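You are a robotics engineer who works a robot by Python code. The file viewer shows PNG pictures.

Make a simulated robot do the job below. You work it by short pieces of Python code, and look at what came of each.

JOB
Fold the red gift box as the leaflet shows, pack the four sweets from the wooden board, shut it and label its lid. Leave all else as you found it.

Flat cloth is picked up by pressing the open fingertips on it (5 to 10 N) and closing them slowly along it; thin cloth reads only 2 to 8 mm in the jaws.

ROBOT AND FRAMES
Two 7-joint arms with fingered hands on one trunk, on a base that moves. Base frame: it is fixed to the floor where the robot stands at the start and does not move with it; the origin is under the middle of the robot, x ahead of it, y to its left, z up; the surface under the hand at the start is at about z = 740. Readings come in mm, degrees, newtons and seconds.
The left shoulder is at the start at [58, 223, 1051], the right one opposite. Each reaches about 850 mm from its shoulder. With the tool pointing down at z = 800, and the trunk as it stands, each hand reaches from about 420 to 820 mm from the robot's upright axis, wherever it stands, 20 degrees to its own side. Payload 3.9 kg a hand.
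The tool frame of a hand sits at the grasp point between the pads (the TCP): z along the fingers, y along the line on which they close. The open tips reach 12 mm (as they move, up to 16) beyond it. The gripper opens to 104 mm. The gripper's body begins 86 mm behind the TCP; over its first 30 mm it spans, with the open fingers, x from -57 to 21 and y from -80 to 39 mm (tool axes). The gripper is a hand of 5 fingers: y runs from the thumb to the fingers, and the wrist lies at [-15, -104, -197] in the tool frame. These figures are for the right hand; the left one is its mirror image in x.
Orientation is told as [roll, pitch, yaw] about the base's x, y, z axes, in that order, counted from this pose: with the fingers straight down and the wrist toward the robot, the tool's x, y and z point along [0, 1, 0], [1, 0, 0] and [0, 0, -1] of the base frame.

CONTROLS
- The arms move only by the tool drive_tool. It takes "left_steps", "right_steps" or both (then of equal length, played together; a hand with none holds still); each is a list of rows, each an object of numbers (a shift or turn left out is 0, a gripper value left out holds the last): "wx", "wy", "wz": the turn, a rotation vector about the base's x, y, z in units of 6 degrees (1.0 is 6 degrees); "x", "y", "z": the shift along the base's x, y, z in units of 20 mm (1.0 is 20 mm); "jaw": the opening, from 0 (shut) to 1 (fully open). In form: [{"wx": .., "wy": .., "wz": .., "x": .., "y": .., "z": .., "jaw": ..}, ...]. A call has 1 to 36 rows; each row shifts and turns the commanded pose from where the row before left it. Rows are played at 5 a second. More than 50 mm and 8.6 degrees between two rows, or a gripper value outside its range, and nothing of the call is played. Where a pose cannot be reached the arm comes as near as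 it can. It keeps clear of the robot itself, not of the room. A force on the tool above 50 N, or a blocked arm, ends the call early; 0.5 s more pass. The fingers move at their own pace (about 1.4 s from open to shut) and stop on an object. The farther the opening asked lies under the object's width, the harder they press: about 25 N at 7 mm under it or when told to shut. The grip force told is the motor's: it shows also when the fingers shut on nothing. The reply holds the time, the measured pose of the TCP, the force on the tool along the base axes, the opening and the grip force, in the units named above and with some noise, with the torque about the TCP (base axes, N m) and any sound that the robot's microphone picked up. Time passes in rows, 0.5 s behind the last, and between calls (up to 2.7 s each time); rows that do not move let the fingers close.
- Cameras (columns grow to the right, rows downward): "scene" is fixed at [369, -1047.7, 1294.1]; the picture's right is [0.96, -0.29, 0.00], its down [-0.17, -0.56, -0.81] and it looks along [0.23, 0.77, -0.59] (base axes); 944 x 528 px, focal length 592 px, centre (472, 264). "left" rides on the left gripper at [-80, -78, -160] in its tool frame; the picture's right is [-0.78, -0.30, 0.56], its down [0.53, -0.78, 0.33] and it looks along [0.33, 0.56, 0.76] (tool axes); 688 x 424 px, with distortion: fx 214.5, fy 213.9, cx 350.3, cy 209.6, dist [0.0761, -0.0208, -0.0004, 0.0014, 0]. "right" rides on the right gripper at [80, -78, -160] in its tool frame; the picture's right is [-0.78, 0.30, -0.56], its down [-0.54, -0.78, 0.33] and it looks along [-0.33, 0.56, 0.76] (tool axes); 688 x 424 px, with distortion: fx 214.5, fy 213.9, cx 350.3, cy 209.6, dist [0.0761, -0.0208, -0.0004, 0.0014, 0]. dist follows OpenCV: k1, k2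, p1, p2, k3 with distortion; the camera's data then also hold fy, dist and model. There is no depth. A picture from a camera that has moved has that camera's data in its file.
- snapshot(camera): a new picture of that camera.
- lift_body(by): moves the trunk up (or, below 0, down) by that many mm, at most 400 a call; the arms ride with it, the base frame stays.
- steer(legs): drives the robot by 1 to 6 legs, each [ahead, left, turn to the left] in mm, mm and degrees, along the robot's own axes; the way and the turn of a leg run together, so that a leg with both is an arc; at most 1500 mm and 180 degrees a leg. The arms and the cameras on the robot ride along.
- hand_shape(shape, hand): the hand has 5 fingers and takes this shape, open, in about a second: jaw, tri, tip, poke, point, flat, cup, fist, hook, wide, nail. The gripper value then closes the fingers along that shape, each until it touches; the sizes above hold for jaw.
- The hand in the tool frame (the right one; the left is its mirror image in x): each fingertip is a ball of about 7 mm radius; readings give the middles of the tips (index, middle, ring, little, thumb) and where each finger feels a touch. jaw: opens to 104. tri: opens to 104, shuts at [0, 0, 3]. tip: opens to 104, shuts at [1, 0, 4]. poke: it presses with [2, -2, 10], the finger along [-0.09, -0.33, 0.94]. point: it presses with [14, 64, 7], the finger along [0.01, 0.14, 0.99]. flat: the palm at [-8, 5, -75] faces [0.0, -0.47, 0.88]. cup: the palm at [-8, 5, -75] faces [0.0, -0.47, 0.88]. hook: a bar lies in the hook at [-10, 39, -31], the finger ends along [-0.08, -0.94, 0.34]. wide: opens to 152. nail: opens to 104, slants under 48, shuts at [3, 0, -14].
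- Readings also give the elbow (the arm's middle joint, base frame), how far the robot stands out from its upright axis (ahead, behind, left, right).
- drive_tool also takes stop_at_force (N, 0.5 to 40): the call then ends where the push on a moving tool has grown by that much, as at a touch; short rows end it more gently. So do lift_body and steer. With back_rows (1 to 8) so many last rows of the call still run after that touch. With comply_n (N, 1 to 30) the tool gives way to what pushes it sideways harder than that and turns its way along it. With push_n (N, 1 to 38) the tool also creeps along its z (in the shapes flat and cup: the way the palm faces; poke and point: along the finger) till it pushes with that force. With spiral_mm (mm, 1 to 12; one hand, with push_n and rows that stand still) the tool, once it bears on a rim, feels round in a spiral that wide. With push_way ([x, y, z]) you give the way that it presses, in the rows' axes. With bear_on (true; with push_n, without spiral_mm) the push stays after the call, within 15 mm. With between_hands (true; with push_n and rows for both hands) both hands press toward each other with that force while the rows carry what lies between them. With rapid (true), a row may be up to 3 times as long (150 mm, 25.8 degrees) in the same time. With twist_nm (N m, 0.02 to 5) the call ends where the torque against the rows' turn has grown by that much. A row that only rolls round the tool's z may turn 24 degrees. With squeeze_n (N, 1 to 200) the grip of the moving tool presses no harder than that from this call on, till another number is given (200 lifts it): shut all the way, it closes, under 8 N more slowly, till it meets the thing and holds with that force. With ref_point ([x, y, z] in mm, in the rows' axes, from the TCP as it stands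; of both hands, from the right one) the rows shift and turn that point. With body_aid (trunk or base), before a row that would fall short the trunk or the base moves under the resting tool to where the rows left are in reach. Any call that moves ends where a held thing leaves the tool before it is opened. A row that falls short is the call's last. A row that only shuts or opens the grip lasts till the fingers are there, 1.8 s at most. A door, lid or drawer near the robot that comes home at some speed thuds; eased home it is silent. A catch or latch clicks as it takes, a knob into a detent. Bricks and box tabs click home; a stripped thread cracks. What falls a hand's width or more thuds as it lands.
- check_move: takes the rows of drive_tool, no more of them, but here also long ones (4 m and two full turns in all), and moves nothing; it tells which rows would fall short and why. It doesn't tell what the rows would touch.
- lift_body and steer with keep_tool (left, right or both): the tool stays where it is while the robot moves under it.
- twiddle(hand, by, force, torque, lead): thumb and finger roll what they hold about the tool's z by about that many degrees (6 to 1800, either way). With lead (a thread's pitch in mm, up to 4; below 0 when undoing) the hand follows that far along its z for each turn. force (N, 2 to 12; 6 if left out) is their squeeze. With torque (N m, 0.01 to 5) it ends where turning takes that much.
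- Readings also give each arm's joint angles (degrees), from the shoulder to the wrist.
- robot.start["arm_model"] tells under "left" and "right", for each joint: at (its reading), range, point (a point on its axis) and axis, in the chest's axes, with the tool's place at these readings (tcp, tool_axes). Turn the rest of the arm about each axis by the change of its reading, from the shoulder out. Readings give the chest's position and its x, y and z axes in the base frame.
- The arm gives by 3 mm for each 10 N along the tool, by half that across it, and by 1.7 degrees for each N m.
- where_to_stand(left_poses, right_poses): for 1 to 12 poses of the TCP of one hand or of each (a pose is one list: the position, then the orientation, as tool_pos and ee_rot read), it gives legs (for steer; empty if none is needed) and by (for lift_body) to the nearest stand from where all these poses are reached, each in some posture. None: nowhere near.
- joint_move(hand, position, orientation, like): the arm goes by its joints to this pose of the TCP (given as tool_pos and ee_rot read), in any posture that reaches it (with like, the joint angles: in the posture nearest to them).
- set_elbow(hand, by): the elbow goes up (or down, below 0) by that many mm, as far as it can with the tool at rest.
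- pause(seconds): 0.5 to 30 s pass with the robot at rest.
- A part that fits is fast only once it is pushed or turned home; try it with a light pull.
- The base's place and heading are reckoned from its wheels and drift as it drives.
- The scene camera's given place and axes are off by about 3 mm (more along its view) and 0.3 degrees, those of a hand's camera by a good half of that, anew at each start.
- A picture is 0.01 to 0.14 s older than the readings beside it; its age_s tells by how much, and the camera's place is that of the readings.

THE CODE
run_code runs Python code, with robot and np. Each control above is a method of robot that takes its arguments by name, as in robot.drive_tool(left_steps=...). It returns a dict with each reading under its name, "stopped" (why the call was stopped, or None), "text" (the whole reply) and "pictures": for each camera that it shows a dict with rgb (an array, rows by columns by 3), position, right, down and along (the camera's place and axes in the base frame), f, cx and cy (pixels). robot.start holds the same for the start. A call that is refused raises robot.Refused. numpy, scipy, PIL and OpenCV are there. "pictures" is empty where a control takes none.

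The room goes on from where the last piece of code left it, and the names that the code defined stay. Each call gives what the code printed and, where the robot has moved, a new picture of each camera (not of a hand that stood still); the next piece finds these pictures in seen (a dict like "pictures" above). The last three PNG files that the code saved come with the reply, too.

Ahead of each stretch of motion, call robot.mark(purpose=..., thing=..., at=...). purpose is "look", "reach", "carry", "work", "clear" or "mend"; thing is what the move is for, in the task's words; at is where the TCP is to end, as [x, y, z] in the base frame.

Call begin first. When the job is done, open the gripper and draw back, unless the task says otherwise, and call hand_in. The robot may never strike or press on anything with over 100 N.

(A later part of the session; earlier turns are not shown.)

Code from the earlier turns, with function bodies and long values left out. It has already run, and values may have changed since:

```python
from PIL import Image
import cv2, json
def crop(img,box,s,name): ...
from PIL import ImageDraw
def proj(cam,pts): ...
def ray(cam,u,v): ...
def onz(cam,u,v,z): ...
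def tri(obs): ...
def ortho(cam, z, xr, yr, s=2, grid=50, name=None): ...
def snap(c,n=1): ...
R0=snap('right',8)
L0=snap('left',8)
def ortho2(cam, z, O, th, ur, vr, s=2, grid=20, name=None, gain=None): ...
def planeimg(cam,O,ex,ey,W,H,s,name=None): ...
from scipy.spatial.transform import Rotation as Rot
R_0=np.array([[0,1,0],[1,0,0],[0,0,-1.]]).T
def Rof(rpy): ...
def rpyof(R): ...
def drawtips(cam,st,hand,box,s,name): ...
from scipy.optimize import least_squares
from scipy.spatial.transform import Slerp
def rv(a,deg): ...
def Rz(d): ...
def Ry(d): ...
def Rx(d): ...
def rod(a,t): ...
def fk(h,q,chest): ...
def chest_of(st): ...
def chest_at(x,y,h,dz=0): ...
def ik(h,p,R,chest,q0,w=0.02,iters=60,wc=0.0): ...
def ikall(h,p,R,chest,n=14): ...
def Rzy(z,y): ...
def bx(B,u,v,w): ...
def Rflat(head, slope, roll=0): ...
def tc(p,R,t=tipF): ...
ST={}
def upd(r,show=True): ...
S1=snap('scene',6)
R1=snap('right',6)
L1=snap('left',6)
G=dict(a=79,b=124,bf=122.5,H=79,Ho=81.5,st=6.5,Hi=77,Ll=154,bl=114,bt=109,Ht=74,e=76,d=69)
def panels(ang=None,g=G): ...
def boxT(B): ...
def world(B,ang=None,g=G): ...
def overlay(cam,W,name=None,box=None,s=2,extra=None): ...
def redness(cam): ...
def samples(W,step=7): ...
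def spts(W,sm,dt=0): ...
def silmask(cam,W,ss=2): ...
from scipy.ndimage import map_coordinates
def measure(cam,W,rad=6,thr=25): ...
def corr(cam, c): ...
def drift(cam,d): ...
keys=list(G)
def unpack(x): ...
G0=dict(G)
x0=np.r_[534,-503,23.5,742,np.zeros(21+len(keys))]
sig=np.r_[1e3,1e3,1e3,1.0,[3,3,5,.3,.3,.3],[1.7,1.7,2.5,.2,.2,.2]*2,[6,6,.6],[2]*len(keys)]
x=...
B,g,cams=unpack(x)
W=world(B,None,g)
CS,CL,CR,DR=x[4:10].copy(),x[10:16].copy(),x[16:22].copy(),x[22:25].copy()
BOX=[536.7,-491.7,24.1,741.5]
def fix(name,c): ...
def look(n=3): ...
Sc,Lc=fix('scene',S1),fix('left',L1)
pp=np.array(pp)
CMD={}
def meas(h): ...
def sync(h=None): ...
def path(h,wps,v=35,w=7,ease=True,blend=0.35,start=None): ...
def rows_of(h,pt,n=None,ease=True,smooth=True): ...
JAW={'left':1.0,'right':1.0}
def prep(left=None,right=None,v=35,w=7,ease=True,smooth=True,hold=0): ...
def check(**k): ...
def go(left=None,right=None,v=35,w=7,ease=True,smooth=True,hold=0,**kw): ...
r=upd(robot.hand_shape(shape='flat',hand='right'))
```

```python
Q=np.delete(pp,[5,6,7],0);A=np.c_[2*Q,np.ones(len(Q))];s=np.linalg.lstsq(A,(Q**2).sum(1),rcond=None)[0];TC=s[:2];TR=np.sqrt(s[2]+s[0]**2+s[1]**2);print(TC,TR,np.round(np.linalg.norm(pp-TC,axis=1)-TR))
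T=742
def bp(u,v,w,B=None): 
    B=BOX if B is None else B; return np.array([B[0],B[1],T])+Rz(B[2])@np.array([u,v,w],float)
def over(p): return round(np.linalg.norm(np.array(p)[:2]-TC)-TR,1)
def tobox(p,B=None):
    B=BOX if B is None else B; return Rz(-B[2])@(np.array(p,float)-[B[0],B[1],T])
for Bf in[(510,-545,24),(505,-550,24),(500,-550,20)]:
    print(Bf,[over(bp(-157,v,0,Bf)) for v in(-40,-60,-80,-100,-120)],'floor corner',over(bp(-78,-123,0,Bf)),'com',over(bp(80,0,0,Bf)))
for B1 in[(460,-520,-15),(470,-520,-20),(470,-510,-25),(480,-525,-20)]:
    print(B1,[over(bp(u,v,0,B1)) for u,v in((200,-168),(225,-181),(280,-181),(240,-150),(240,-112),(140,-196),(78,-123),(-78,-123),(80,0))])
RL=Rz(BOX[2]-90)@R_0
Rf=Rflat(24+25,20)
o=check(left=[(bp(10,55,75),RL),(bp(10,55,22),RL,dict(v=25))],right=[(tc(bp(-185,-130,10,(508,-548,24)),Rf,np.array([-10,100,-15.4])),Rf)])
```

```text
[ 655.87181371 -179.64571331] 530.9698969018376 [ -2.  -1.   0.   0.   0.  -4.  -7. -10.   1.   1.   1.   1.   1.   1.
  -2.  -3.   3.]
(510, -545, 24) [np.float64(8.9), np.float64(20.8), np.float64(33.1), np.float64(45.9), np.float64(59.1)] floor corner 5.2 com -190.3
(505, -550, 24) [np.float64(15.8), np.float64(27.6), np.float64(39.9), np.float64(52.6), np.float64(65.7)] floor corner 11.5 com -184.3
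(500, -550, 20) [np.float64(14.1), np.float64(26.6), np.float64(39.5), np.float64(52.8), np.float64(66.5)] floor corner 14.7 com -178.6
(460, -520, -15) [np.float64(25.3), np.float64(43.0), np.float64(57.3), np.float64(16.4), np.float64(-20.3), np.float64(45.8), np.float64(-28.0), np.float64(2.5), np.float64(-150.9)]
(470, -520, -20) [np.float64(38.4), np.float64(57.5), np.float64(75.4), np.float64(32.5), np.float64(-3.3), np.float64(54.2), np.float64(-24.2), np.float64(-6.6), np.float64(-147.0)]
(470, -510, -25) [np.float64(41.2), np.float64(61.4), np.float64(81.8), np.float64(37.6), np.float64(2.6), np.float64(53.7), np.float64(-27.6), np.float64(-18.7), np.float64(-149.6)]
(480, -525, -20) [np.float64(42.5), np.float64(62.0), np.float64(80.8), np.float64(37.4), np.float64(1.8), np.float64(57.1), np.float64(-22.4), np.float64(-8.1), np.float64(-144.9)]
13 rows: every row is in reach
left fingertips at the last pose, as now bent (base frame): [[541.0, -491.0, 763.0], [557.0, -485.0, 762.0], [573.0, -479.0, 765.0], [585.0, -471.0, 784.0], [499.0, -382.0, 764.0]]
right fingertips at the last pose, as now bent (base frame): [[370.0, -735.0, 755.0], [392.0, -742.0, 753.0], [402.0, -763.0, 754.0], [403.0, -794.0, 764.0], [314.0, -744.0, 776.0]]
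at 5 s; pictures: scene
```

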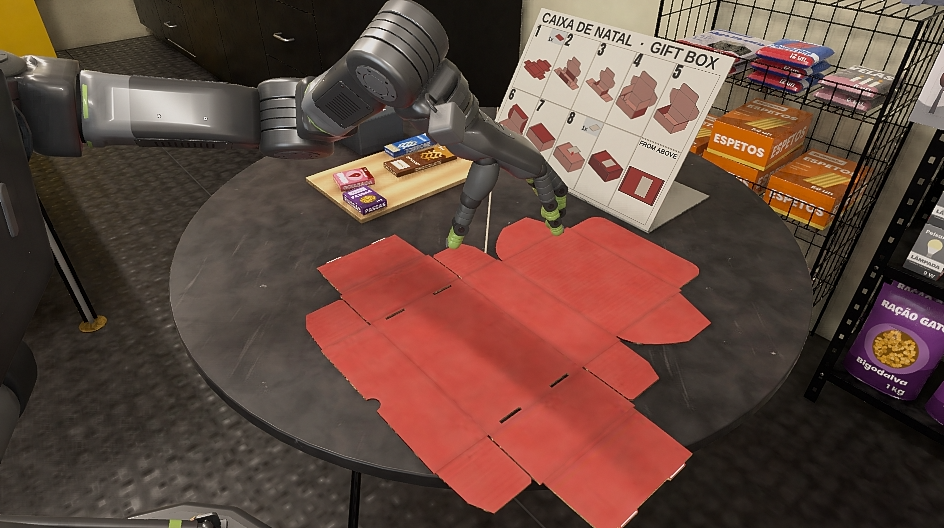

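```python
Bf=(510,-545,24.1);MID=np.array([-10,100,-15.4]);IDX=np.array([11.3,92.4,-19])
pr=tc(bp(-190,-128,-22,Bf),Rf,MID)
robot.mark(purpose='reach',thing='red gift box',at=bp(10,55,12).round().tolist())
r=go(left=[(bp(10,55,75),RL),(bp(10,55,20),RL,dict(v=25))],right=[(pr,Rf)])
print(r['right_fingertips'],r['left_fingertips'])
r=go(left=[(bp(10,55,4),RL,dict(v=3))],ease=False,stop_at_force=3)
print(r['text'])
```

```text
t 8.5 stopped: None
  left [523.0, -437.1, 763.5] [0.2, 0.2, -65.9] F [0.0, -0.9, -0.7] M [0.01, 0.04, -0.03] gap 103.9 0.1 q [64, 32, -54, 93, 72, -70, -19]
  right [317.7, -806.3, 691.2] [0.1, -8.0, 48.8] F [0.8, 0.8, -0.2] M [0.01, -0.04, -0.01] gap 95.7 0.1 q [-24, 102, -15, 126, 38, 0, 27]
  > left joints allow a turn about the tool's z of: [150.0, -100.0]
  > right joints allow a turn about the tool's z of: [0.0, -270.0]
   left rows 13 off [-0.4  0.3  1.5] 0.3
   right rows 13 off [-0.1 -0.4  0.5] 0.2
[[12.4, 95.4, -24.6], [-11.2, 106.0, -18.9], [-31.8, 97.1, -24.2], [-54.1, 73.7, -35.1], [39.8, 55.9, -47.0]] [[-6.5, 58.5, 2.5], [10.6, 58.8, 3.4], [27.9, 60.4, 0.7], [43.3, 56.4, -19.5], [-0.4, -59.1, 1.0]]
t 10.2 stopped: stopped in row 6 (left hand): the force on the tool changed by as much as was asked; the commanded pose now lies on the row's line, as far along as the tool got
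  left [523.8, -435.6, 754.3] [0.1, 0.0, -65.9] F [-0.2, 0.1, 1.4] M [-0.04, -0.02, -0.02] gap 103.9 0.1 q [63, 32, -54, 93, 72, -69, -20]
  right [317.7, -806.4, 691.2] [0.1, -8.0, 48.8] F [0.4, 0.8, -0.3] M [-0.03, 0.02, 0.01] gap 95.7 0.2 q [-24, 102, -15, 126, 38, 0, 27]
  > left_touch: [-, [9.3, 62.3, 10.8], -, -, -]
  > left joints allow a turn about the tool's z of: [150.0, -100.0]
  > stopped in row 6 (left hand): the force on the tool changed by as much as was asked; the commanded pose now lies on the row's line, as far along as the tool got
   left rows 6 off [0.4 1.8 8.3] 0.1
time: 10.2
left_tool_pos: [523.8, -435.6, 754.3]
left_ee_rot: [0.1, 0.0, -65.9]
left_wrist_force: [-0.2, 0.1, 1.4]
left_moment: [-0.04, -0.02, -0.02]
left_finger_gap: 103.9
left_finger_force: 0.1
left_shape: jaw
left_fingertips: [[-6.5, 58.5, 2.5], [10.6, 58.8, 3.4], [27.9, 60.4, 0.7], [43.3, 56.4, -19.5], [-0.4, -59.1, 1.0]]
left_touch: [-, [9.3, 62.3, 10.8], -, -, -]
left_joint angles: [63.0, 32.3, -54.0, 92.7, 71.5, -68.6, -19.7]
left_elbow: [281.2, -129.4, 889.0]
right_tool_pos: [317.7, -806.4, 691.2]
right_ee_rot: [0.1, -8.0, 48.8]
right_wrist_force: [0.4, 0.8, -0.3]
right_moment: [-0.03, 0.02, 0.01]
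right_finger_gap: 95.7
right_finger_force: 0.2
right_shape: flat
right_fingertips: [[12.4, 95.4, -24.6], [-11.2, 106.0, -18.9], [-31.8, 97.1, -24.2], [-54.5, 73.3, -32.7], [39.8, 55.9, -47.0]]
right_joint angles: [-24.1, 102.3, -15.3, 126.0, 38.1, 0.4, 26.6]
right_elbow: [93.4, -1056.8, 1093.7]
left joints allow a turn about the tool's z of: [150.0, -100.0]
trunk travel left (down, up): [-175.0, 216.0]
robot x, y, heading: [-17.1, -513.4, -0.4]
stands out: [612.0, 424.0, 463.0, 619.0]
chest position: [3.4, -512.4, 1055.9]
chest axes: [[0.9859, -0.0044, -0.1673], [0.0046, 1.0, 0.0011], [0.1673, -0.0019, 0.9859]]
stopped in row 6 (left hand): the force on the tool changed by as much as was asked; the commanded pose now lies on the row's line, as far along as the tool got
at 10 s; pictures: scene, right, left
```

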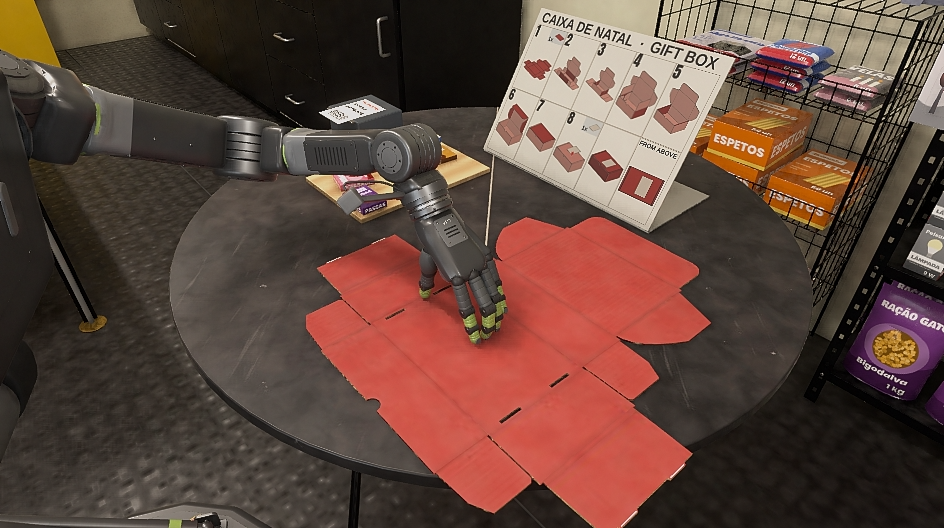

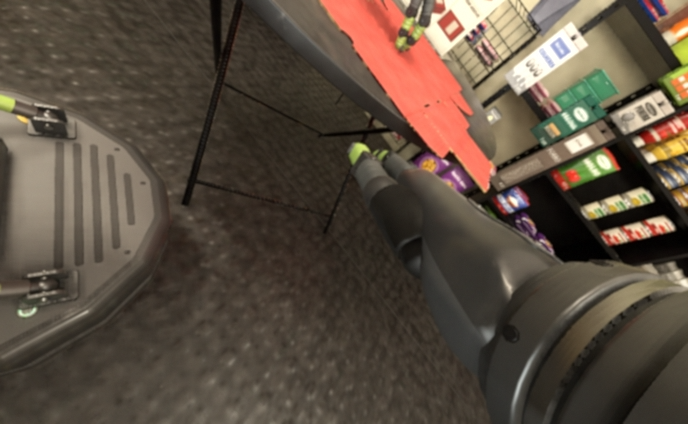

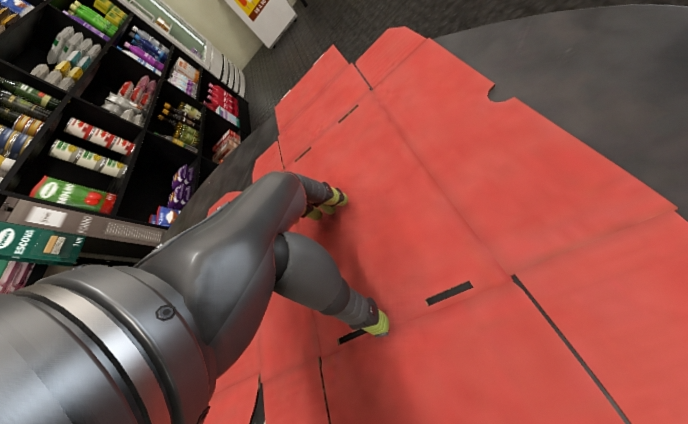

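```python
T=743
p,R=CMD['left'];Rh=R@Rx(-1.3)
robot.mark(purpose='work',thing='red gift box',at=(p+[-26.7,-53.3,0]).round().tolist())
r=go(left=[(p,Rh,dict(n=3)),(p+[Bf[0]-BOX[0],Bf[1]-BOX[1],0],Rh,dict(v=9))],push_n=8,bear_on=True,hold=2)
def fitbox(cams,B,ang,free=(),pose=True,rads=(8,5,3,3),tilt=False,show=True,sa=15):
    free=list(free);nb=(6 if tilt else 3) if pose else 0;B=list(B)+[0]*(6-len(B))
    x0=np.r_[B[:nb],[ang.get(k,0) for k in free]].astype(float);x=x0.copy();sg=np.r_[[15,15,5,10,10,10][:nb],[sa]*len(free)]
    def un(x): 
        a=dict(ang);a.update(zip(free,x[nb:]));return list(x[:nb])+B[nb:],a
    for rad in rads:
        W=world(*un(x));ms=[measure(c,W,rad) for c in cams]
        def res(x):
            W=world(*un(x));return np.r_[np.concatenate([np.nan_to_num(((proj(c,spts(W,m[0]))-m[1])*m[2]).sum(1)) for c,m in zip(cams,ms) if len(m[0])]),(x-x0)/sg]
        s=least_squares(res,x,loss='cauchy',f_scale=max(0.7,rad/4),max_nfev=15);x=s.x
    b,a=un(x)
    if show: print('fit',np.round(b,1),{k:round(float(a[k]),1) for k in free},'n',[len(m[0]) for m in ms],'res',np.round(np.median(np.abs(s.fun)),2))
    return b,a
V=look();BOX,ANG=fitbox(list(V.values()),[*Bf,742.2],{},['oR','iR','eFR'])
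overlay(V['scene'],world(BOX,ANG),'a.png');overlay(V['right'],world(BOX,ANG),'b.png',box=(150,0,560,300),s=3.3);
```

```text
t 12.9 stopped: None
  left [499.1, -488.8, 752.4] [0.3, -1.6, -65.7] F [1.5, 2.8, 7.5] M [-0.11, -0.16, 0.08] gap 103.9 0.0 q [62, 28, -56, 98, 65, -67, -11]
  right [317.3, -806.2, 691.5] [0.0, -8.0, 48.8] F [-0.4, 0.0, 0.3] M [-0.01, -0.01, 0.03] gap 95.7 0.1 q [-24, 102, -15, 126, 38, 0, 27]
  > left_mean force: [1.63, 2.86, 7.43]
  > left_touch: [-, [8.1, 61.9, 10.9], -, -, [0.1, -60.1, 8.3]]
  > right_mean force: [0.76, -0.01, 0.6]
  > left joints allow a turn about the tool's z of: [160.0, -100.0]
   left rows 13 off [ 2.   0.1 -1.9] 0.4
fit [ 524.9 -533.2   25.6  742.2    0.     0. ] {'oR': 2.7, 'iR': -3.4, 'eFR': -14.8} n [6, 9, 89] res 0.54
a.png box (271, 203, 744, 528) scale 2.96
b.png box (150, 0, 560, 300) scale 3.3
at 13 s; pictures: scene, left, a.png, b.png
```

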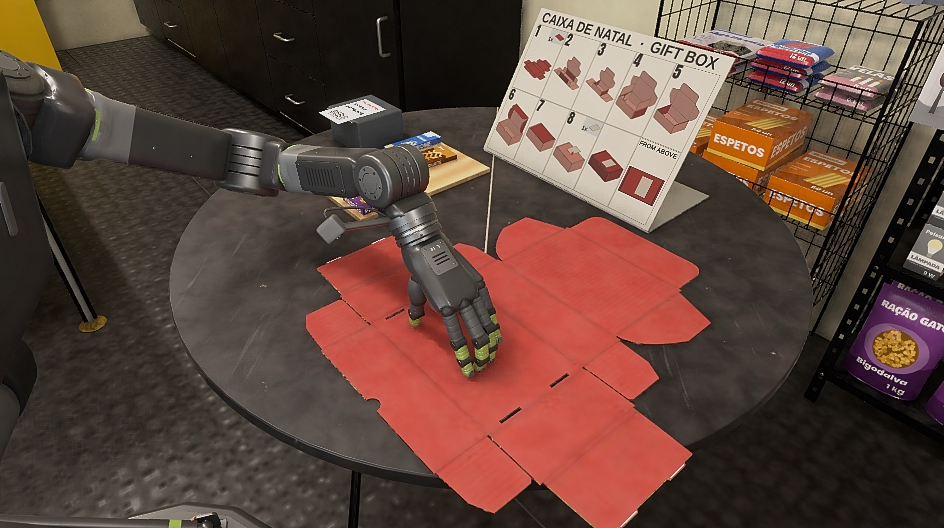

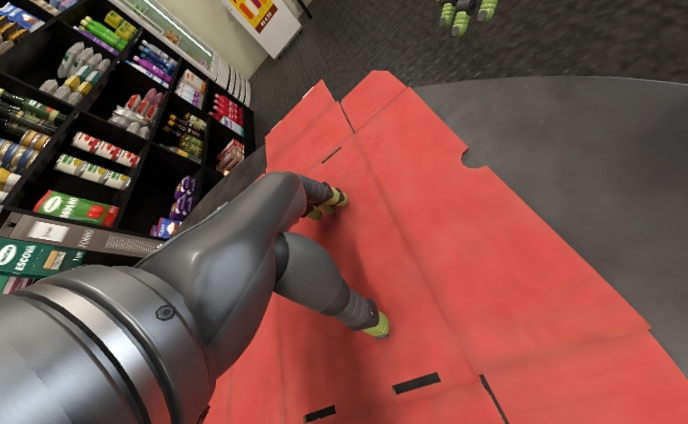

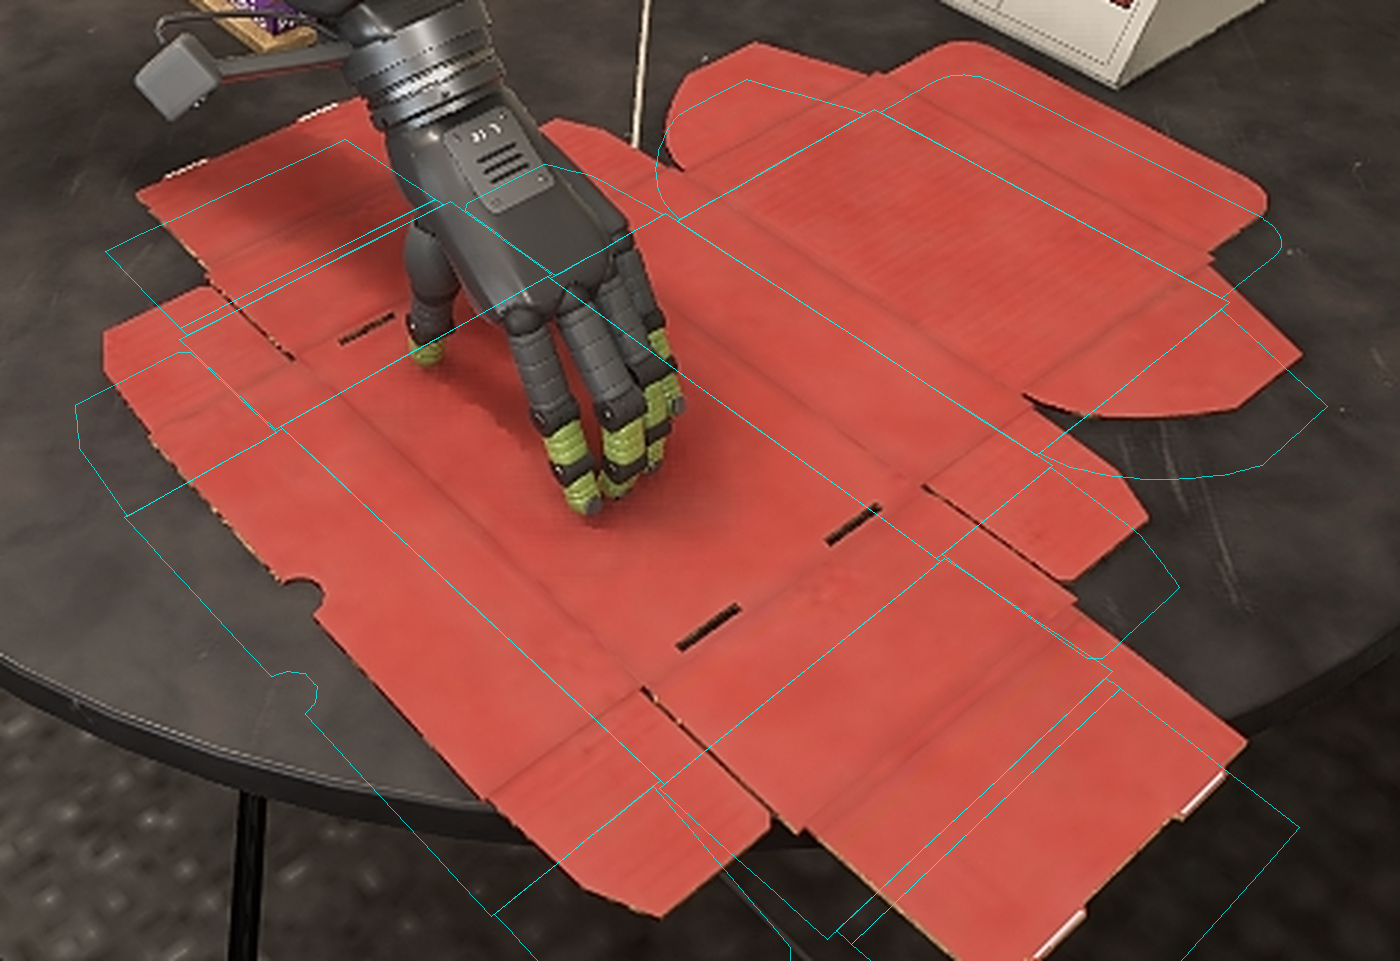

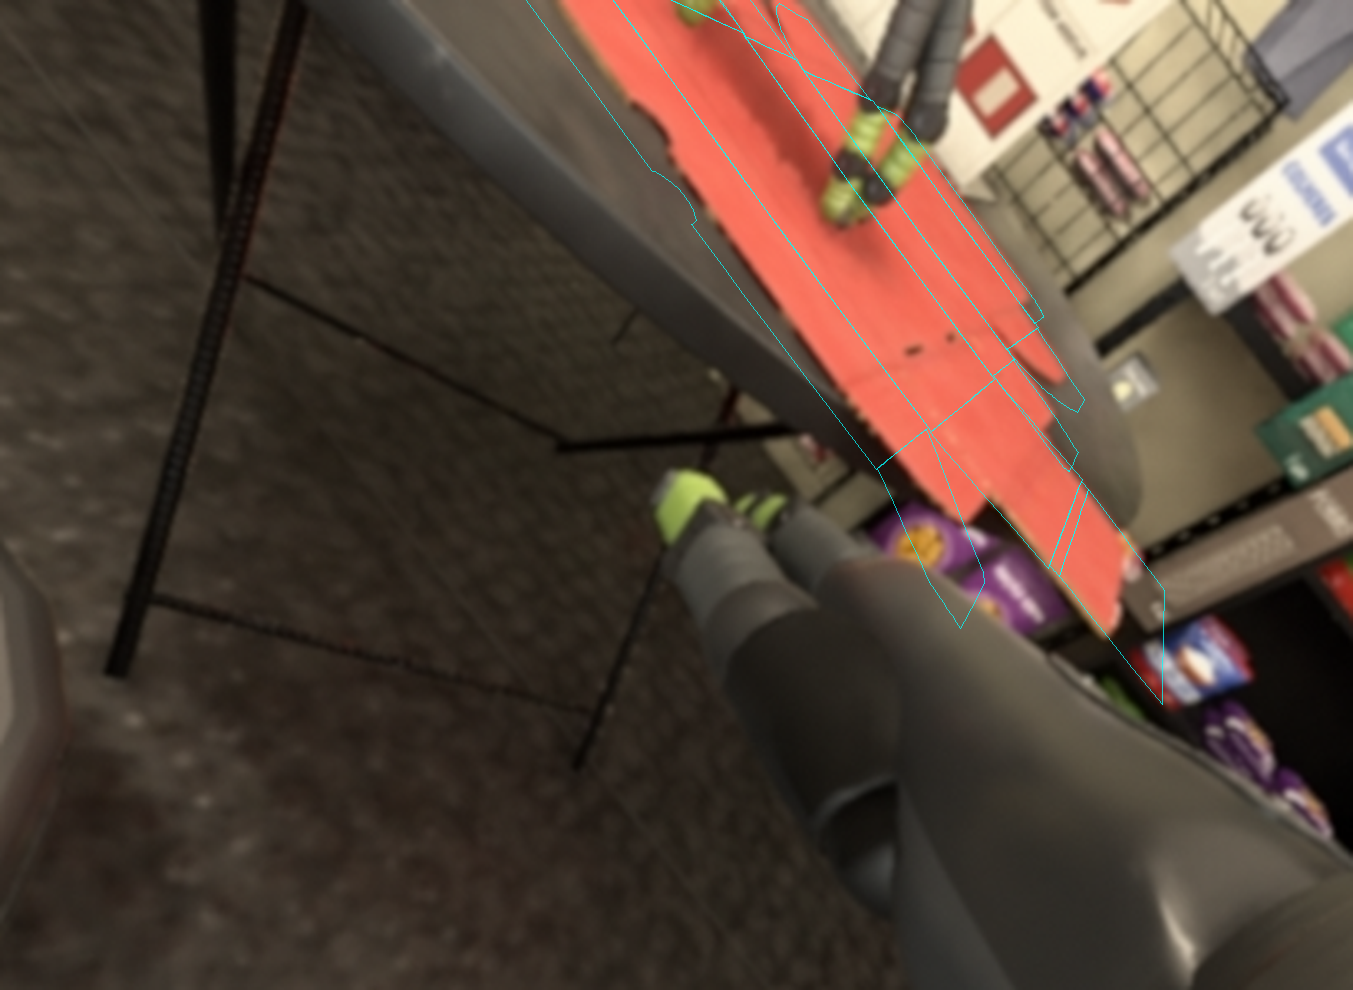

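```python
BOX,ANG=fitbox(list(V.values()),[536.7,-491.7,24.1,742.2],{},['oR','iR','eFR'])
rs=[robot.snapshot(camera='left') for i in range(25)]
print(rs[0].keys());print(rs[0]['text'])
if 'left_moment' in rs[0]:
    for k in('left_wrist_force','left_moment','right_wrist_force','right_moment','time'):
        a=np.array([r[k] for r in rs]);print(k,a.mean(0).round(3),a.std(0).round(3))
print([over(bp(-157,v,0)) for v in(-100,-121,-140,-160)])
crop(snap('scene',8)['rgb'],(390,270,520,390),10,'a.png')
crop(snap('left',8)['rgb'],(400,0,540,60),10,'b.png')
crop(snap('left',8)['rgb'],(270,160,420,360),6,'c.png')
```

```text
fit [ 537.  -491.3   24.1  742.2    0.     0. ] {'oR': -1.0, 'iR': 2.3, 'eFR': -0.2} n [273, 97, 159] res 0.31
dict_keys(['stopped', 'text', 'taken', 'pictures'])
taken
[np.float64(-14.1), np.float64(-0.2), np.float64(12.8), np.float64(26.8)]
at 13 s; pictures: a.png, b.png, c.png
```

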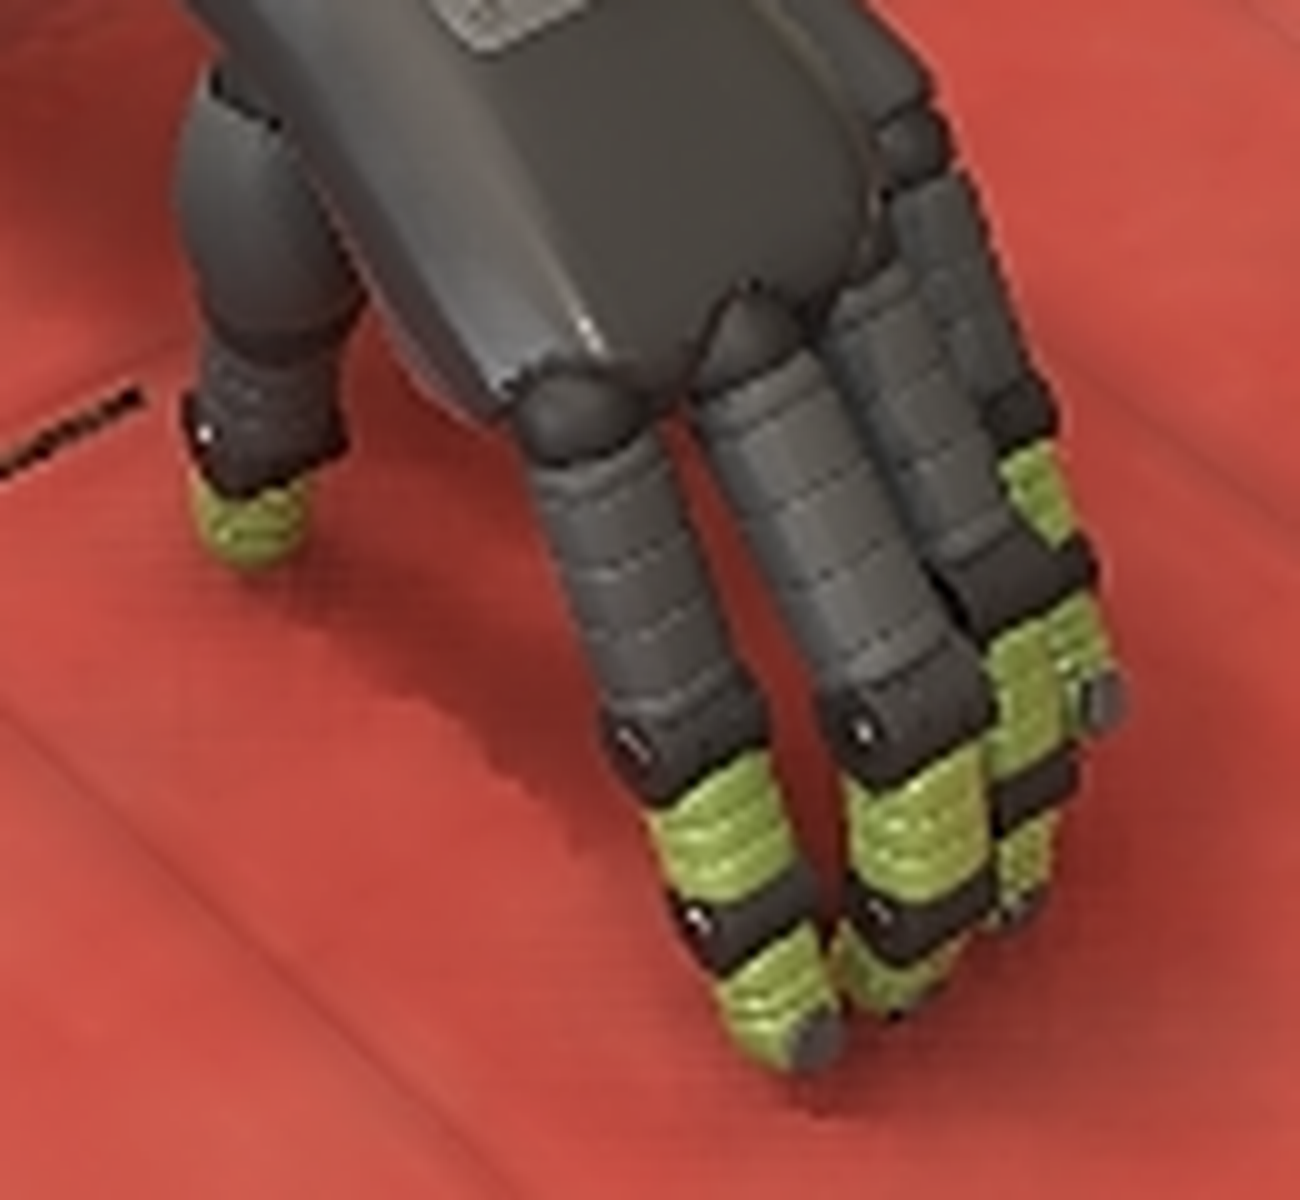

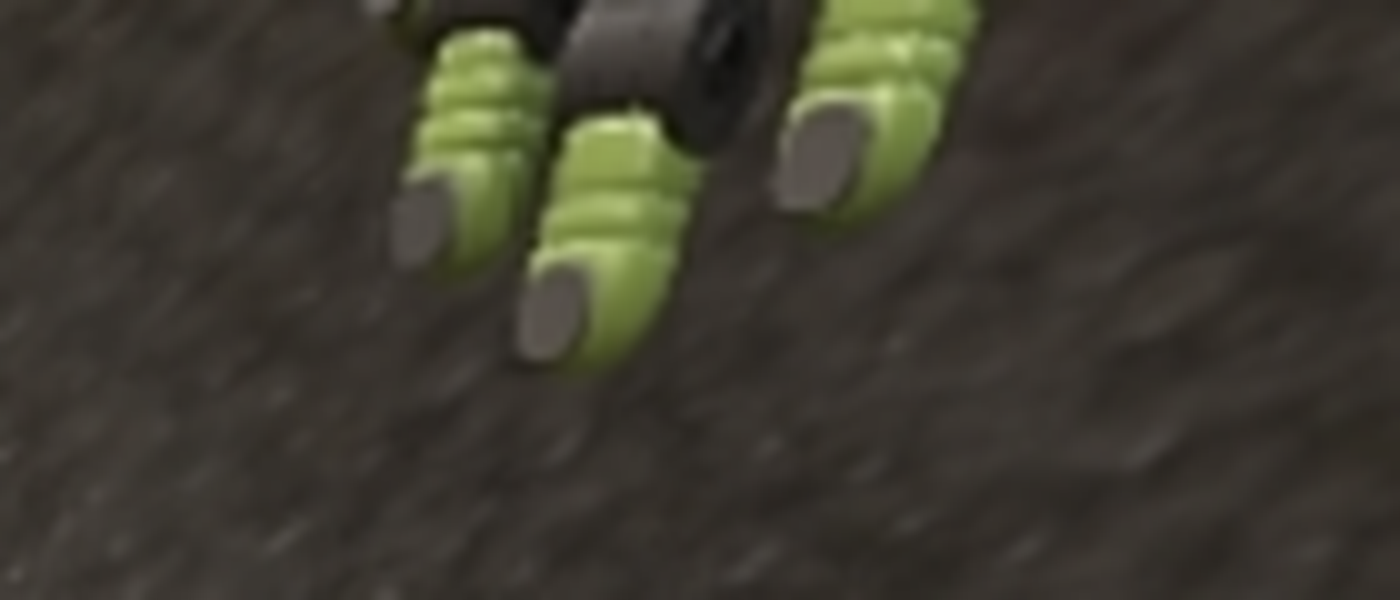

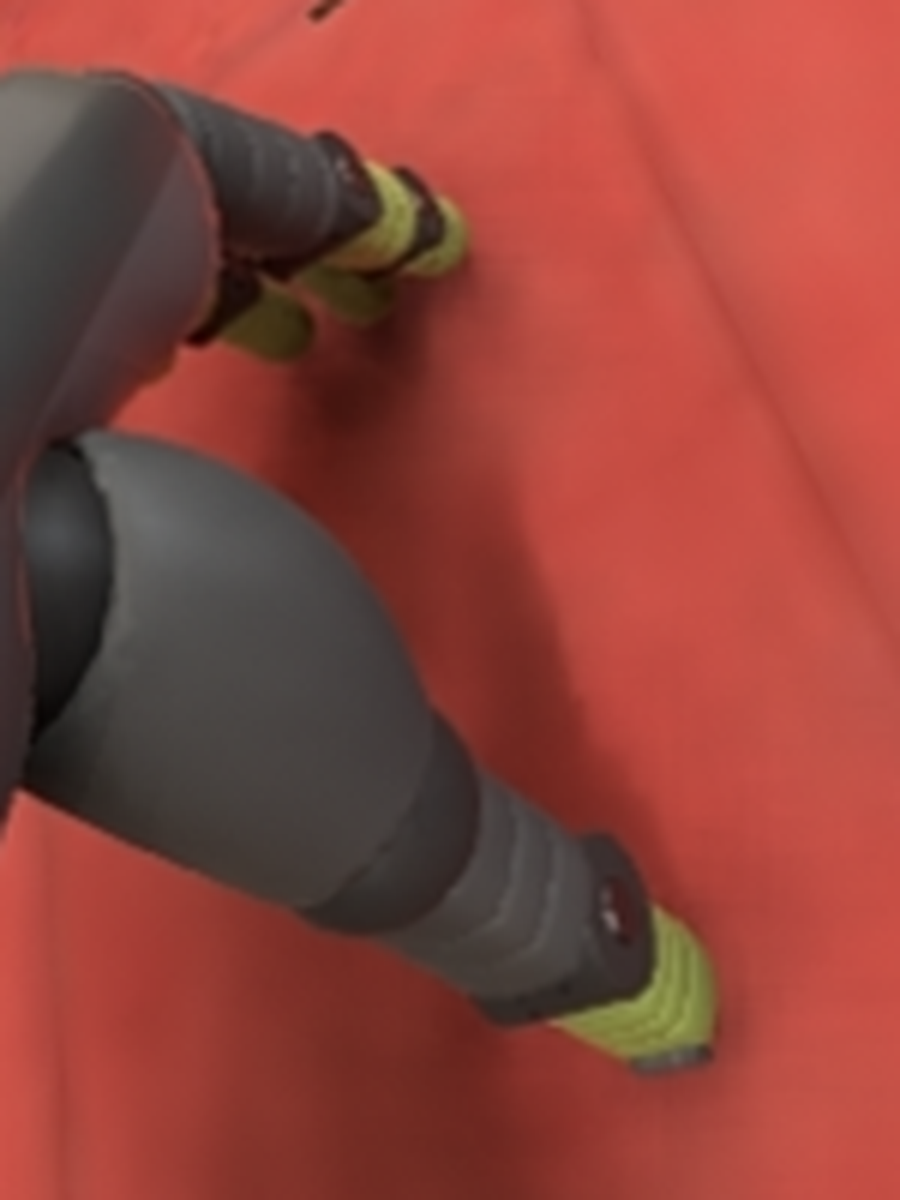

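```python
def Rhold(h,lean): return Rz(h)@Ry(-lean)@Rz(-90)@R_0@Rx(-1.25)
ANG={}
robot.mark(purpose='mend',thing='red gift box',at=bp(10,55,10).round().tolist())
p,R=CMD['left'];Rh=Rhold(BOX[2],10)
r=go(left=[(p+[2,3,9],R,dict(v=10)),(bp(10,55,20),Rh,dict(v=22,w=4)),(bp(10,55,11),Rh,dict(v=8))])
p=CMD['left'][0]
robot.mark(purpose='work',thing='red gift box',at=(p+[-26.7,-53.3,0]).round().tolist())
r=go(left=[(p,Rh,dict(n=4)),(p+[Bf[0]-BOX[0],Bf[1]-BOX[1],0],Rh,dict(v=9))],push_n=6,bear_on=True,hold=2)
V=look()
for b in([*Bf,742.2],BOX): fitbox(list(V.values()),b,{})
```

```text
t 14.4 stopped: None
  left [522.4, -437.5, 752.8] [9.9, -0.9, -66.4] F [-0.2, 0.0, 4.8] M [-0.04, -0.05, 0.02] gap 99.0 0.0 q [61, 34, -56, 100, 61, -65, -16]
  right [317.3, -806.5, 691.5] [0.0, -8.1, 48.8] F [0.4, -0.4, 0.1] M [0.01, -0.02, 0.01] gap 95.7 0.1 q [-24, 102, -15, 126, 38, 0, 27]
  > left_touch: [[-6.4, 57.8, 8.0], [6.6, 61.8, 10.7], -, -, [-1.1, -58.4, 7.7]]
  > left joints allow a turn about the tool's z of: [160.0, -130.0]
   left rows 6 off [-1.2 -0.4 -1.2] 0.5
t 17.8 stopped: None
  left [496.8, -490.9, 752.7] [10.2, -1.3, -66.1] F [2.0, 2.8, 8.3] M [-0.01, -0.08, 0.02] gap 96.5 0.1 q [60, 28, -58, 104, 53, -67, -8]
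  right [317.3, -806.3, 691.5] [0.0, -8.0, 48.8] F [0.3, 1.0, 0.4] M [-0.02, 0.02, 0.02] gap 95.7 0.1 q [-24, 102, -15, 126, 38, 0, 27]
  > left_mean force: [1.56, 3.24, 8.2]
  > left_touch: [-, [6.7, 61.6, 11.9], -, -, [-2.0, -61.3, 9.4]]
  > right_mean force: [-0.17, -0.11, 0.24]
  > left joints allow a turn about the tool's z of: [170.0, -110.0]
   left rows 14 off [ 0.1 -0.2 -1.3] 0.2
fit [ 540.8 -541.4   27.9  742.2    0.     0. ] {} n [19, 11, 97] res 0.86
fit [ 536.7 -491.7   24.2  742.2    0.     0. ] {} n [269, 91, 158] res 0.46
at 19 s; pictures: scene, left
```

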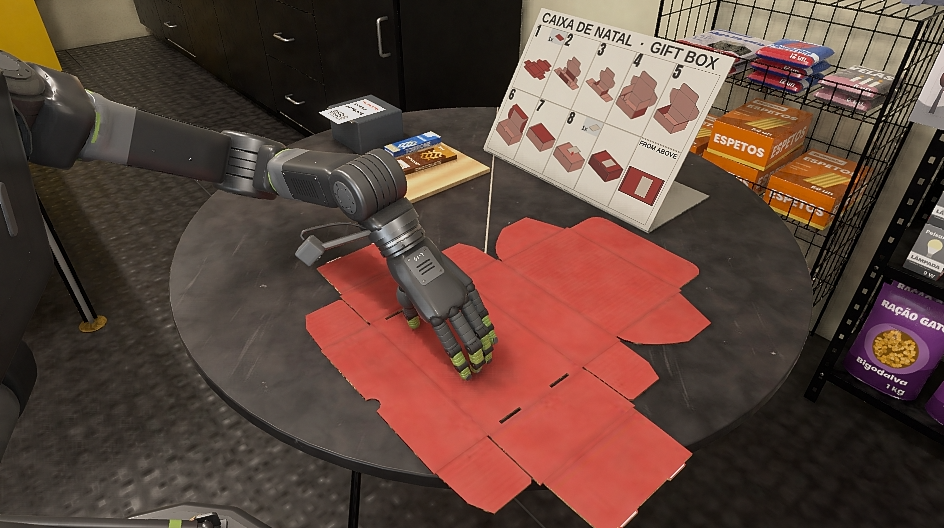

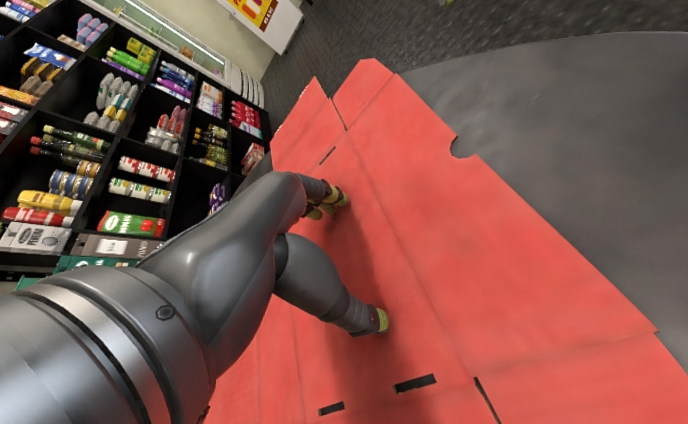

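```python
BOX=[536.8,-491.5,24.15,742.2]
TIPS=np.array([[12.4,95.4,-24.6],[-11.2,106.0,-18.9],[-31.8,97.1,-24.2],[-54.3,73.5,-34],[39.8,55.9,-47.0]]);IDX,MID=TIPS[0],TIPS[1]
def RF(hd,sl,ro=0): return Rflat(BOX[2]+hd,sl,ro)
def at(t,u,v,w,R,**o): return (bp(u,v,w)-R@t,R,o)
def arcF(th,s,off=9.5):
    c,sn=np.cos(np.radians(th)),np.sin(np.radians(th));return -G['a']-s*c-off*sn,-1+s*sn-off*c
Ra=RF(15,15,20)
w1=[at(IDX,-166,-146,-22,Ra,v=20,w=5),at(IDX,-153,-140,-18,Ra,v=8)]
w2=[at(IDX,-153,-140,3,Ra,v=5),at(IDX,-152,-136,14,RF(15,15,12),v=5,w=3)]
w3=[at(IDX,-146,-112,20,RF(15,17,3),v=8,w=3)]
for th,v in((35,-108),(50,-100),(65,-95),(80,-92),(90,-90),(100,-90)):
    u,w=arcF(th,62);w3.append(at(MID,u,v,w,RF(12,20,0),v=9,w=3))
o=check(right=w1+w2+w3)
for p,R in zip(o['right'][1],o['right'][2]):
    tp=p+TIPS@R.as_matrix().T
    print([ (int(over(t)),)+tuple(tobox(t).round().astype(int).tolist()) for t in tp])
```

```text
Traceback (most recent call last):
  File "code17", line 9, in <module>
    w1=[at(IDX,-166,-146,-22,Ra,v=20,w=5),at(IDX,-153,-140,-18,Ra,v=8)]
        ~~^^^^^^^^^^^^^^^^^^^^^^^^^^^^^^^
TypeError: at() got multiple values for argument 'v'
at 19 s; pictures: none, as the robot has not moved
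```

```python
def at(t,u_,v_,w_,R,**o): return (bp(u_,v_,w_)-R@t,R,o)
w1=[at(IDX,-166,-146,-22,Ra,v=20,w=5),at(IDX,-153,-140,-18,Ra,v=8)]
w2=[at(IDX,-153,-140,3,Ra,v=5),at(IDX,-152,-136,14,RF(15,15,12),v=5,w=3)]
w3=[at(IDX,-146,-112,20,RF(15,17,3),v=8,w=3)]
for th,v in((35,-108),(50,-100),(65,-95),(80,-92),(90,-90),(100,-90)):
    u,w=arcF(th,62);w3.append(at(MID,u,v,w,RF(12,20,0),v=9,w=3))
o=check(right=w1+w2+w3)
for p,R in zip(o['right'][1],o['right'][2]):
    tp=p+TIPS@R.as_matrix().T
    print([ (int(over(t)),)+tuple(tobox(t).round().astype(int).tolist()) for t in tp])
```

```text
30 rows: every row is in reach
right fingertips at the last pose, as now bent (base frame): [[481.0, -593.0, 810.0], [503.0, -605.0, 805.0], [507.0, -628.0, 809.0], [501.0, -661.0, 816.0], [430.0, -595.0, 826.0]]
[(89, -251, -148, -15), (84, -231, -164, -19), (99, -231, -187, -15), (129, -244, -218, -8), (125, -301, -141, 2)]
[(80, -241, -147, -15), (76, -221, -164, -20), (92, -222, -186, -17), (123, -236, -217, -11), (115, -291, -139, 2)]
[(68, -225, -147, -15), (65, -207, -164, -21), (82, -208, -187, -20), (114, -224, -217, -16), (101, -274, -137, 3)]
[(55, -209, -146, -17), (54, -191, -164, -24), (72, -194, -187, -24), (105, -211, -217, -22), (86, -257, -136, 2)]
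[(42, -192, -146, -18), (43, -175, -165, -27), (62, -180, -187, -28), (95, -198, -216, -28), (71, -240, -134, 2)]
[(31, -177, -146, -20), (33, -161, -165, -30), (53, -166, -187, -33), (87, -187, -215, -35), (58, -223, -133, 1)]
[(22, -165, -145, -21), (25, -150, -164, -32), (45, -156, -186, -35), (79, -177, -213, -38), (47, -211, -132, 1)]
[(14, -157, -142, -19), (17, -142, -161, -30), (37, -149, -183, -33), (71, -170, -209, -37), (40, -204, -128, 3)]
[(10, -154, -140, -15), (13, -139, -159, -26), (34, -145, -181, -30), (67, -166, -208, -33), (36, -200, -126, 6)]
[(10, -153, -140, -11), (13, -138, -159, -22), (33, -144, -181, -25), (67, -165, -207, -29), (35, -199, -126, 11)]
[(10, -153, -140, -6), (13, -138, -159, -17), (33, -144, -181, -21), (67, -165, -207, -24), (35, -199, -126, 16)]
[(10, -153, -140, -1), (13, -138, -159, -12), (33, -144, -181, -16), (67, -165, -208, -19), (35, -199, -126, 21)]
[(9, -153, -140, 4), (12, -138, -159, -7), (33, -144, -181, -11), (67, -165, -208, -13), (35, -199, -126, 25)]
[(8, -153, -138, 8), (11, -137, -158, -2), (31, -143, -180, -4), (65, -163, -207, -6), (34, -199, -124, 28)]
[(6, -152, -136, 12), (9, -136, -156, 3), (29, -142, -178, 2), (63, -162, -205, 1), (32, -199, -122, 31)]
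[(2, -151, -132, 15), (5, -135, -151, 8), (25, -140, -174, 7), (59, -160, -201, 7), (28, -199, -117, 33)]
[(-3, -149, -125, 17), (-1, -133, -144, 11), (18, -138, -167, 11), (52, -157, -195, 13), (23, -197, -109, 34)]
[(-9, -148, -117, 19), (-8, -131, -137, 14), (11, -135, -159, 15), (44, -154, -187, 18), (17, -196, -101, 35)]
[(-15, -147, -109, 21), (-13, -130, -129, 17), (5, -135, -151, 19), (38, -154, -180, 23), (11, -195, -93, 37)]
[(-19, -148, -102, 24), (-17, -131, -123, 20), (1, -136, -145, 23), (34, -155, -173, 28), (7, -196, -86, 40)]
[(-23, -149, -95, 27), (-21, -133, -116, 23), (-2, -138, -138, 27), (30, -157, -165, 32), (3, -196, -78, 44)]
[(-27, -149, -89, 31), (-25, -133, -109, 27), (-6, -138, -132, 31), (26, -158, -159, 37), (0, -196, -71, 47)]
[(-32, -147, -84, 37), (-30, -131, -105, 33), (-11, -136, -127, 37), (21, -155, -154, 43), (-5, -194, -66, 53)]
[(-38, -142, -80, 43), (-36, -126, -101, 39), (-17, -131, -123, 43), (15, -151, -150, 49), (-11, -189, -62, 60)]
[(-44, -136, -77, 49), (-42, -120, -98, 45), (-23, -125, -120, 49), (9, -145, -147, 55), (-18, -183, -59, 66)]
[(-51, -130, -75, 54), (-49, -114, -96, 50), (-30, -119, -118, 54), (3, -138, -145, 61), (-24, -177, -57, 71)]
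[(-57, -122, -73, 59), (-55, -106, -94, 54), (-36, -111, -116, 58), (-3, -131, -143, 65), (-32, -169, -55, 75)]
[(-64, -114, -71, 62), (-62, -98, -92, 58), (-43, -103, -114, 62), (-10, -123, -141, 68), (-39, -161, -53, 79)]
[(-72, -106, -70, 64), (-69, -90, -91, 60), (-50, -95, -113, 64), (-16, -115, -140, 71), (-46, -153, -52, 81)]
[(-78, -98, -69, 65), (-75, -82, -90, 61), (-55, -87, -112, 65), (-22, -107, -139, 72), (-53, -145, -51, 82)]
[(-82, -93, -69, 66), (-79, -77, -90, 62), (-59, -82, -112, 66), (-26, -102, -139, 72), (-57, -140, -51, 82)]
at 21 s; pictures: scene
```

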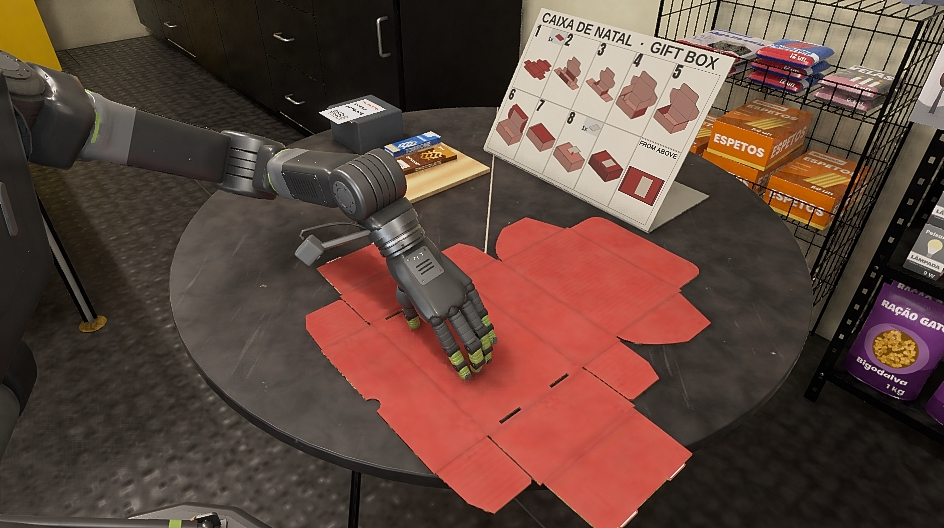

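```python
w1=[at(IDX,-166,-146,-22,Ra,v=20,w=5),at(IDX,-151,-141,-17,Ra,v=8)]
w2=[at(IDX,-151,-141,3,Ra,v=5),at(IDX,-150,-137,14,RF(15,15,12),v=5,w=3)]
p,R=CMD['left'];Rh=Rhold(BOX[2],0)
robot.mark(purpose='reach',thing='front wall of the red gift box',at=w1[-1][0].round().tolist())
r=go(left=[(p+[2,1,9],R,dict(v=10)),(bp(15,20,19),Rh,dict(v=20,w=4)),(bp(15,20,11),Rh,dict(v=8))],right=w1)
robot.mark(purpose='work',thing='floor of the red gift box',at=bp(15,20,10).round().tolist())
r=upd(robot.drive_tool(left_steps=[{'x':0}]*3,push_n=8,bear_on=True));sync('left')
robot.mark(purpose='work',thing='front wall of the red gift box',at=w2[-1][0].round().tolist())
r=go(right=w2,hold=2)
V=look();b,a=fitbox(list(V.values()),BOX,{'F':11,'eFR':5},['F','eFR','eFL'])
overlay(V['scene'],world(b,a),'a.png',box=(290,280,600,528),s=4.5);overlay(V['left'],world(b,a),'b.png',box=(250,0,688,424),s=2.6);
```

```text
t 25.6 stopped: None
  left [539.3, -468.7, 753.9] [-0.5, -1.2, -66.4] F [-1.1, 0.6, 4.9] M [-0.23, -0.11, -0.08] gap 97.6 0.0 q [64, 26, -54, 87, 70, -68, -21]
  right [380.3, -726.7, 681.5] [19.6, -11.4, 29.7] F [-1.3, -2.0, -0.5] M [0.1, -0.1, -0.07] gap 95.7 0.0 q [-59, 128, 10, 118, 104, 26, 1]
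  > left_touch: [-, [11.3, 61.6, 10.7], -, -, [0.1, -60.5, 9.3]]
  > right_touch: [[15.6, 103.0, -23.3], -, -, -, -]
  > left joints allow a turn about the tool's z of: [90.0, -110.0]
  > right joints allow a turn about the tool's z of: [40.0, -100.0]
   left rows 9 off [-3.  -1.6 -0.1] 0.8
   right rows 9 off [-1.6  1.8  1.3] 0.1
t 26.8 stopped: None
  left [539.4, -469.1, 753.6] [-0.4, -1.5, -66.5] F [-3.6, 1.3, 7.9] M [-0.27, -0.19, -0.1] gap 97.0 0.1 q [64, 26, -54, 87, 70, -68, -21]
  right [380.3, -727.0, 681.3] [19.6, -11.4, 29.7] F [-2.2, -1.9, -0.7] M [0.06, -0.02, -0.07] gap 0.0 0.0 q [-59, 128, 10, 118, 104, 26, 1]
  > left_mean force: [-2.56, 0.98, 7.06]
  > left_touch: [-, [12.2, 60.7, 10.4], -, -, [-0.7, -60.4, 8.0]]
  > right_mean force: [-1.87, -2.51, -0.08]
  > right_touch: [[16.1, 103.9, -22.4], -, -, -, -]
  > left joints allow a turn about the tool's z of: [90.0, -110.0]
t 29.4 stopped: None
  left [541.3, -469.1, 754.5] [-0.5, -1.1, -66.4] F [-0.3, 0.9, 8.8] M [-0.11, -0.08, -0.06] gap 93.1 0.1 q [64, 26, -54, 87, 70, -69, -21]
  right [384.8, -733.0, 710.1] [12.0, -12.0, 32.7] F [-0.9, -3.7, -3.0] M [0.04, 0.17, -0.21] gap 95.9 0.1 q [-50, 132, 3, 124, 117, 28, -12]
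  > left_mean force: [-0.2, 0.89, 9.5]
  > left_touch: [-, [7.3, 63.0, 10.9], -, -, [-2.0, -61.6, 8.6]]
  > right_mean force: [-0.38, -2.95, -3.2]
  > right_touch: [[15.0, 100.3, -35.1], -, -, -, -]
  > right joints allow a turn about the tool's z of: [30.0, -10.0]
   right rows 10 off [-2.1 -1.1 -0.2] 0.9
fit [ 537.7 -490.9   24.2  742.2    0.     0. ] {'F': 17.6, 'eFR': 12.0, 'eFL': 2.8} n [271, 91, 173] res 0.47
a.png box (290, 280, 600, 528) scale 4.5
b.png box (250, 0, 688, 424) scale 2.6
at 31 s; pictures: scene, right, left, a.png, b.png
```

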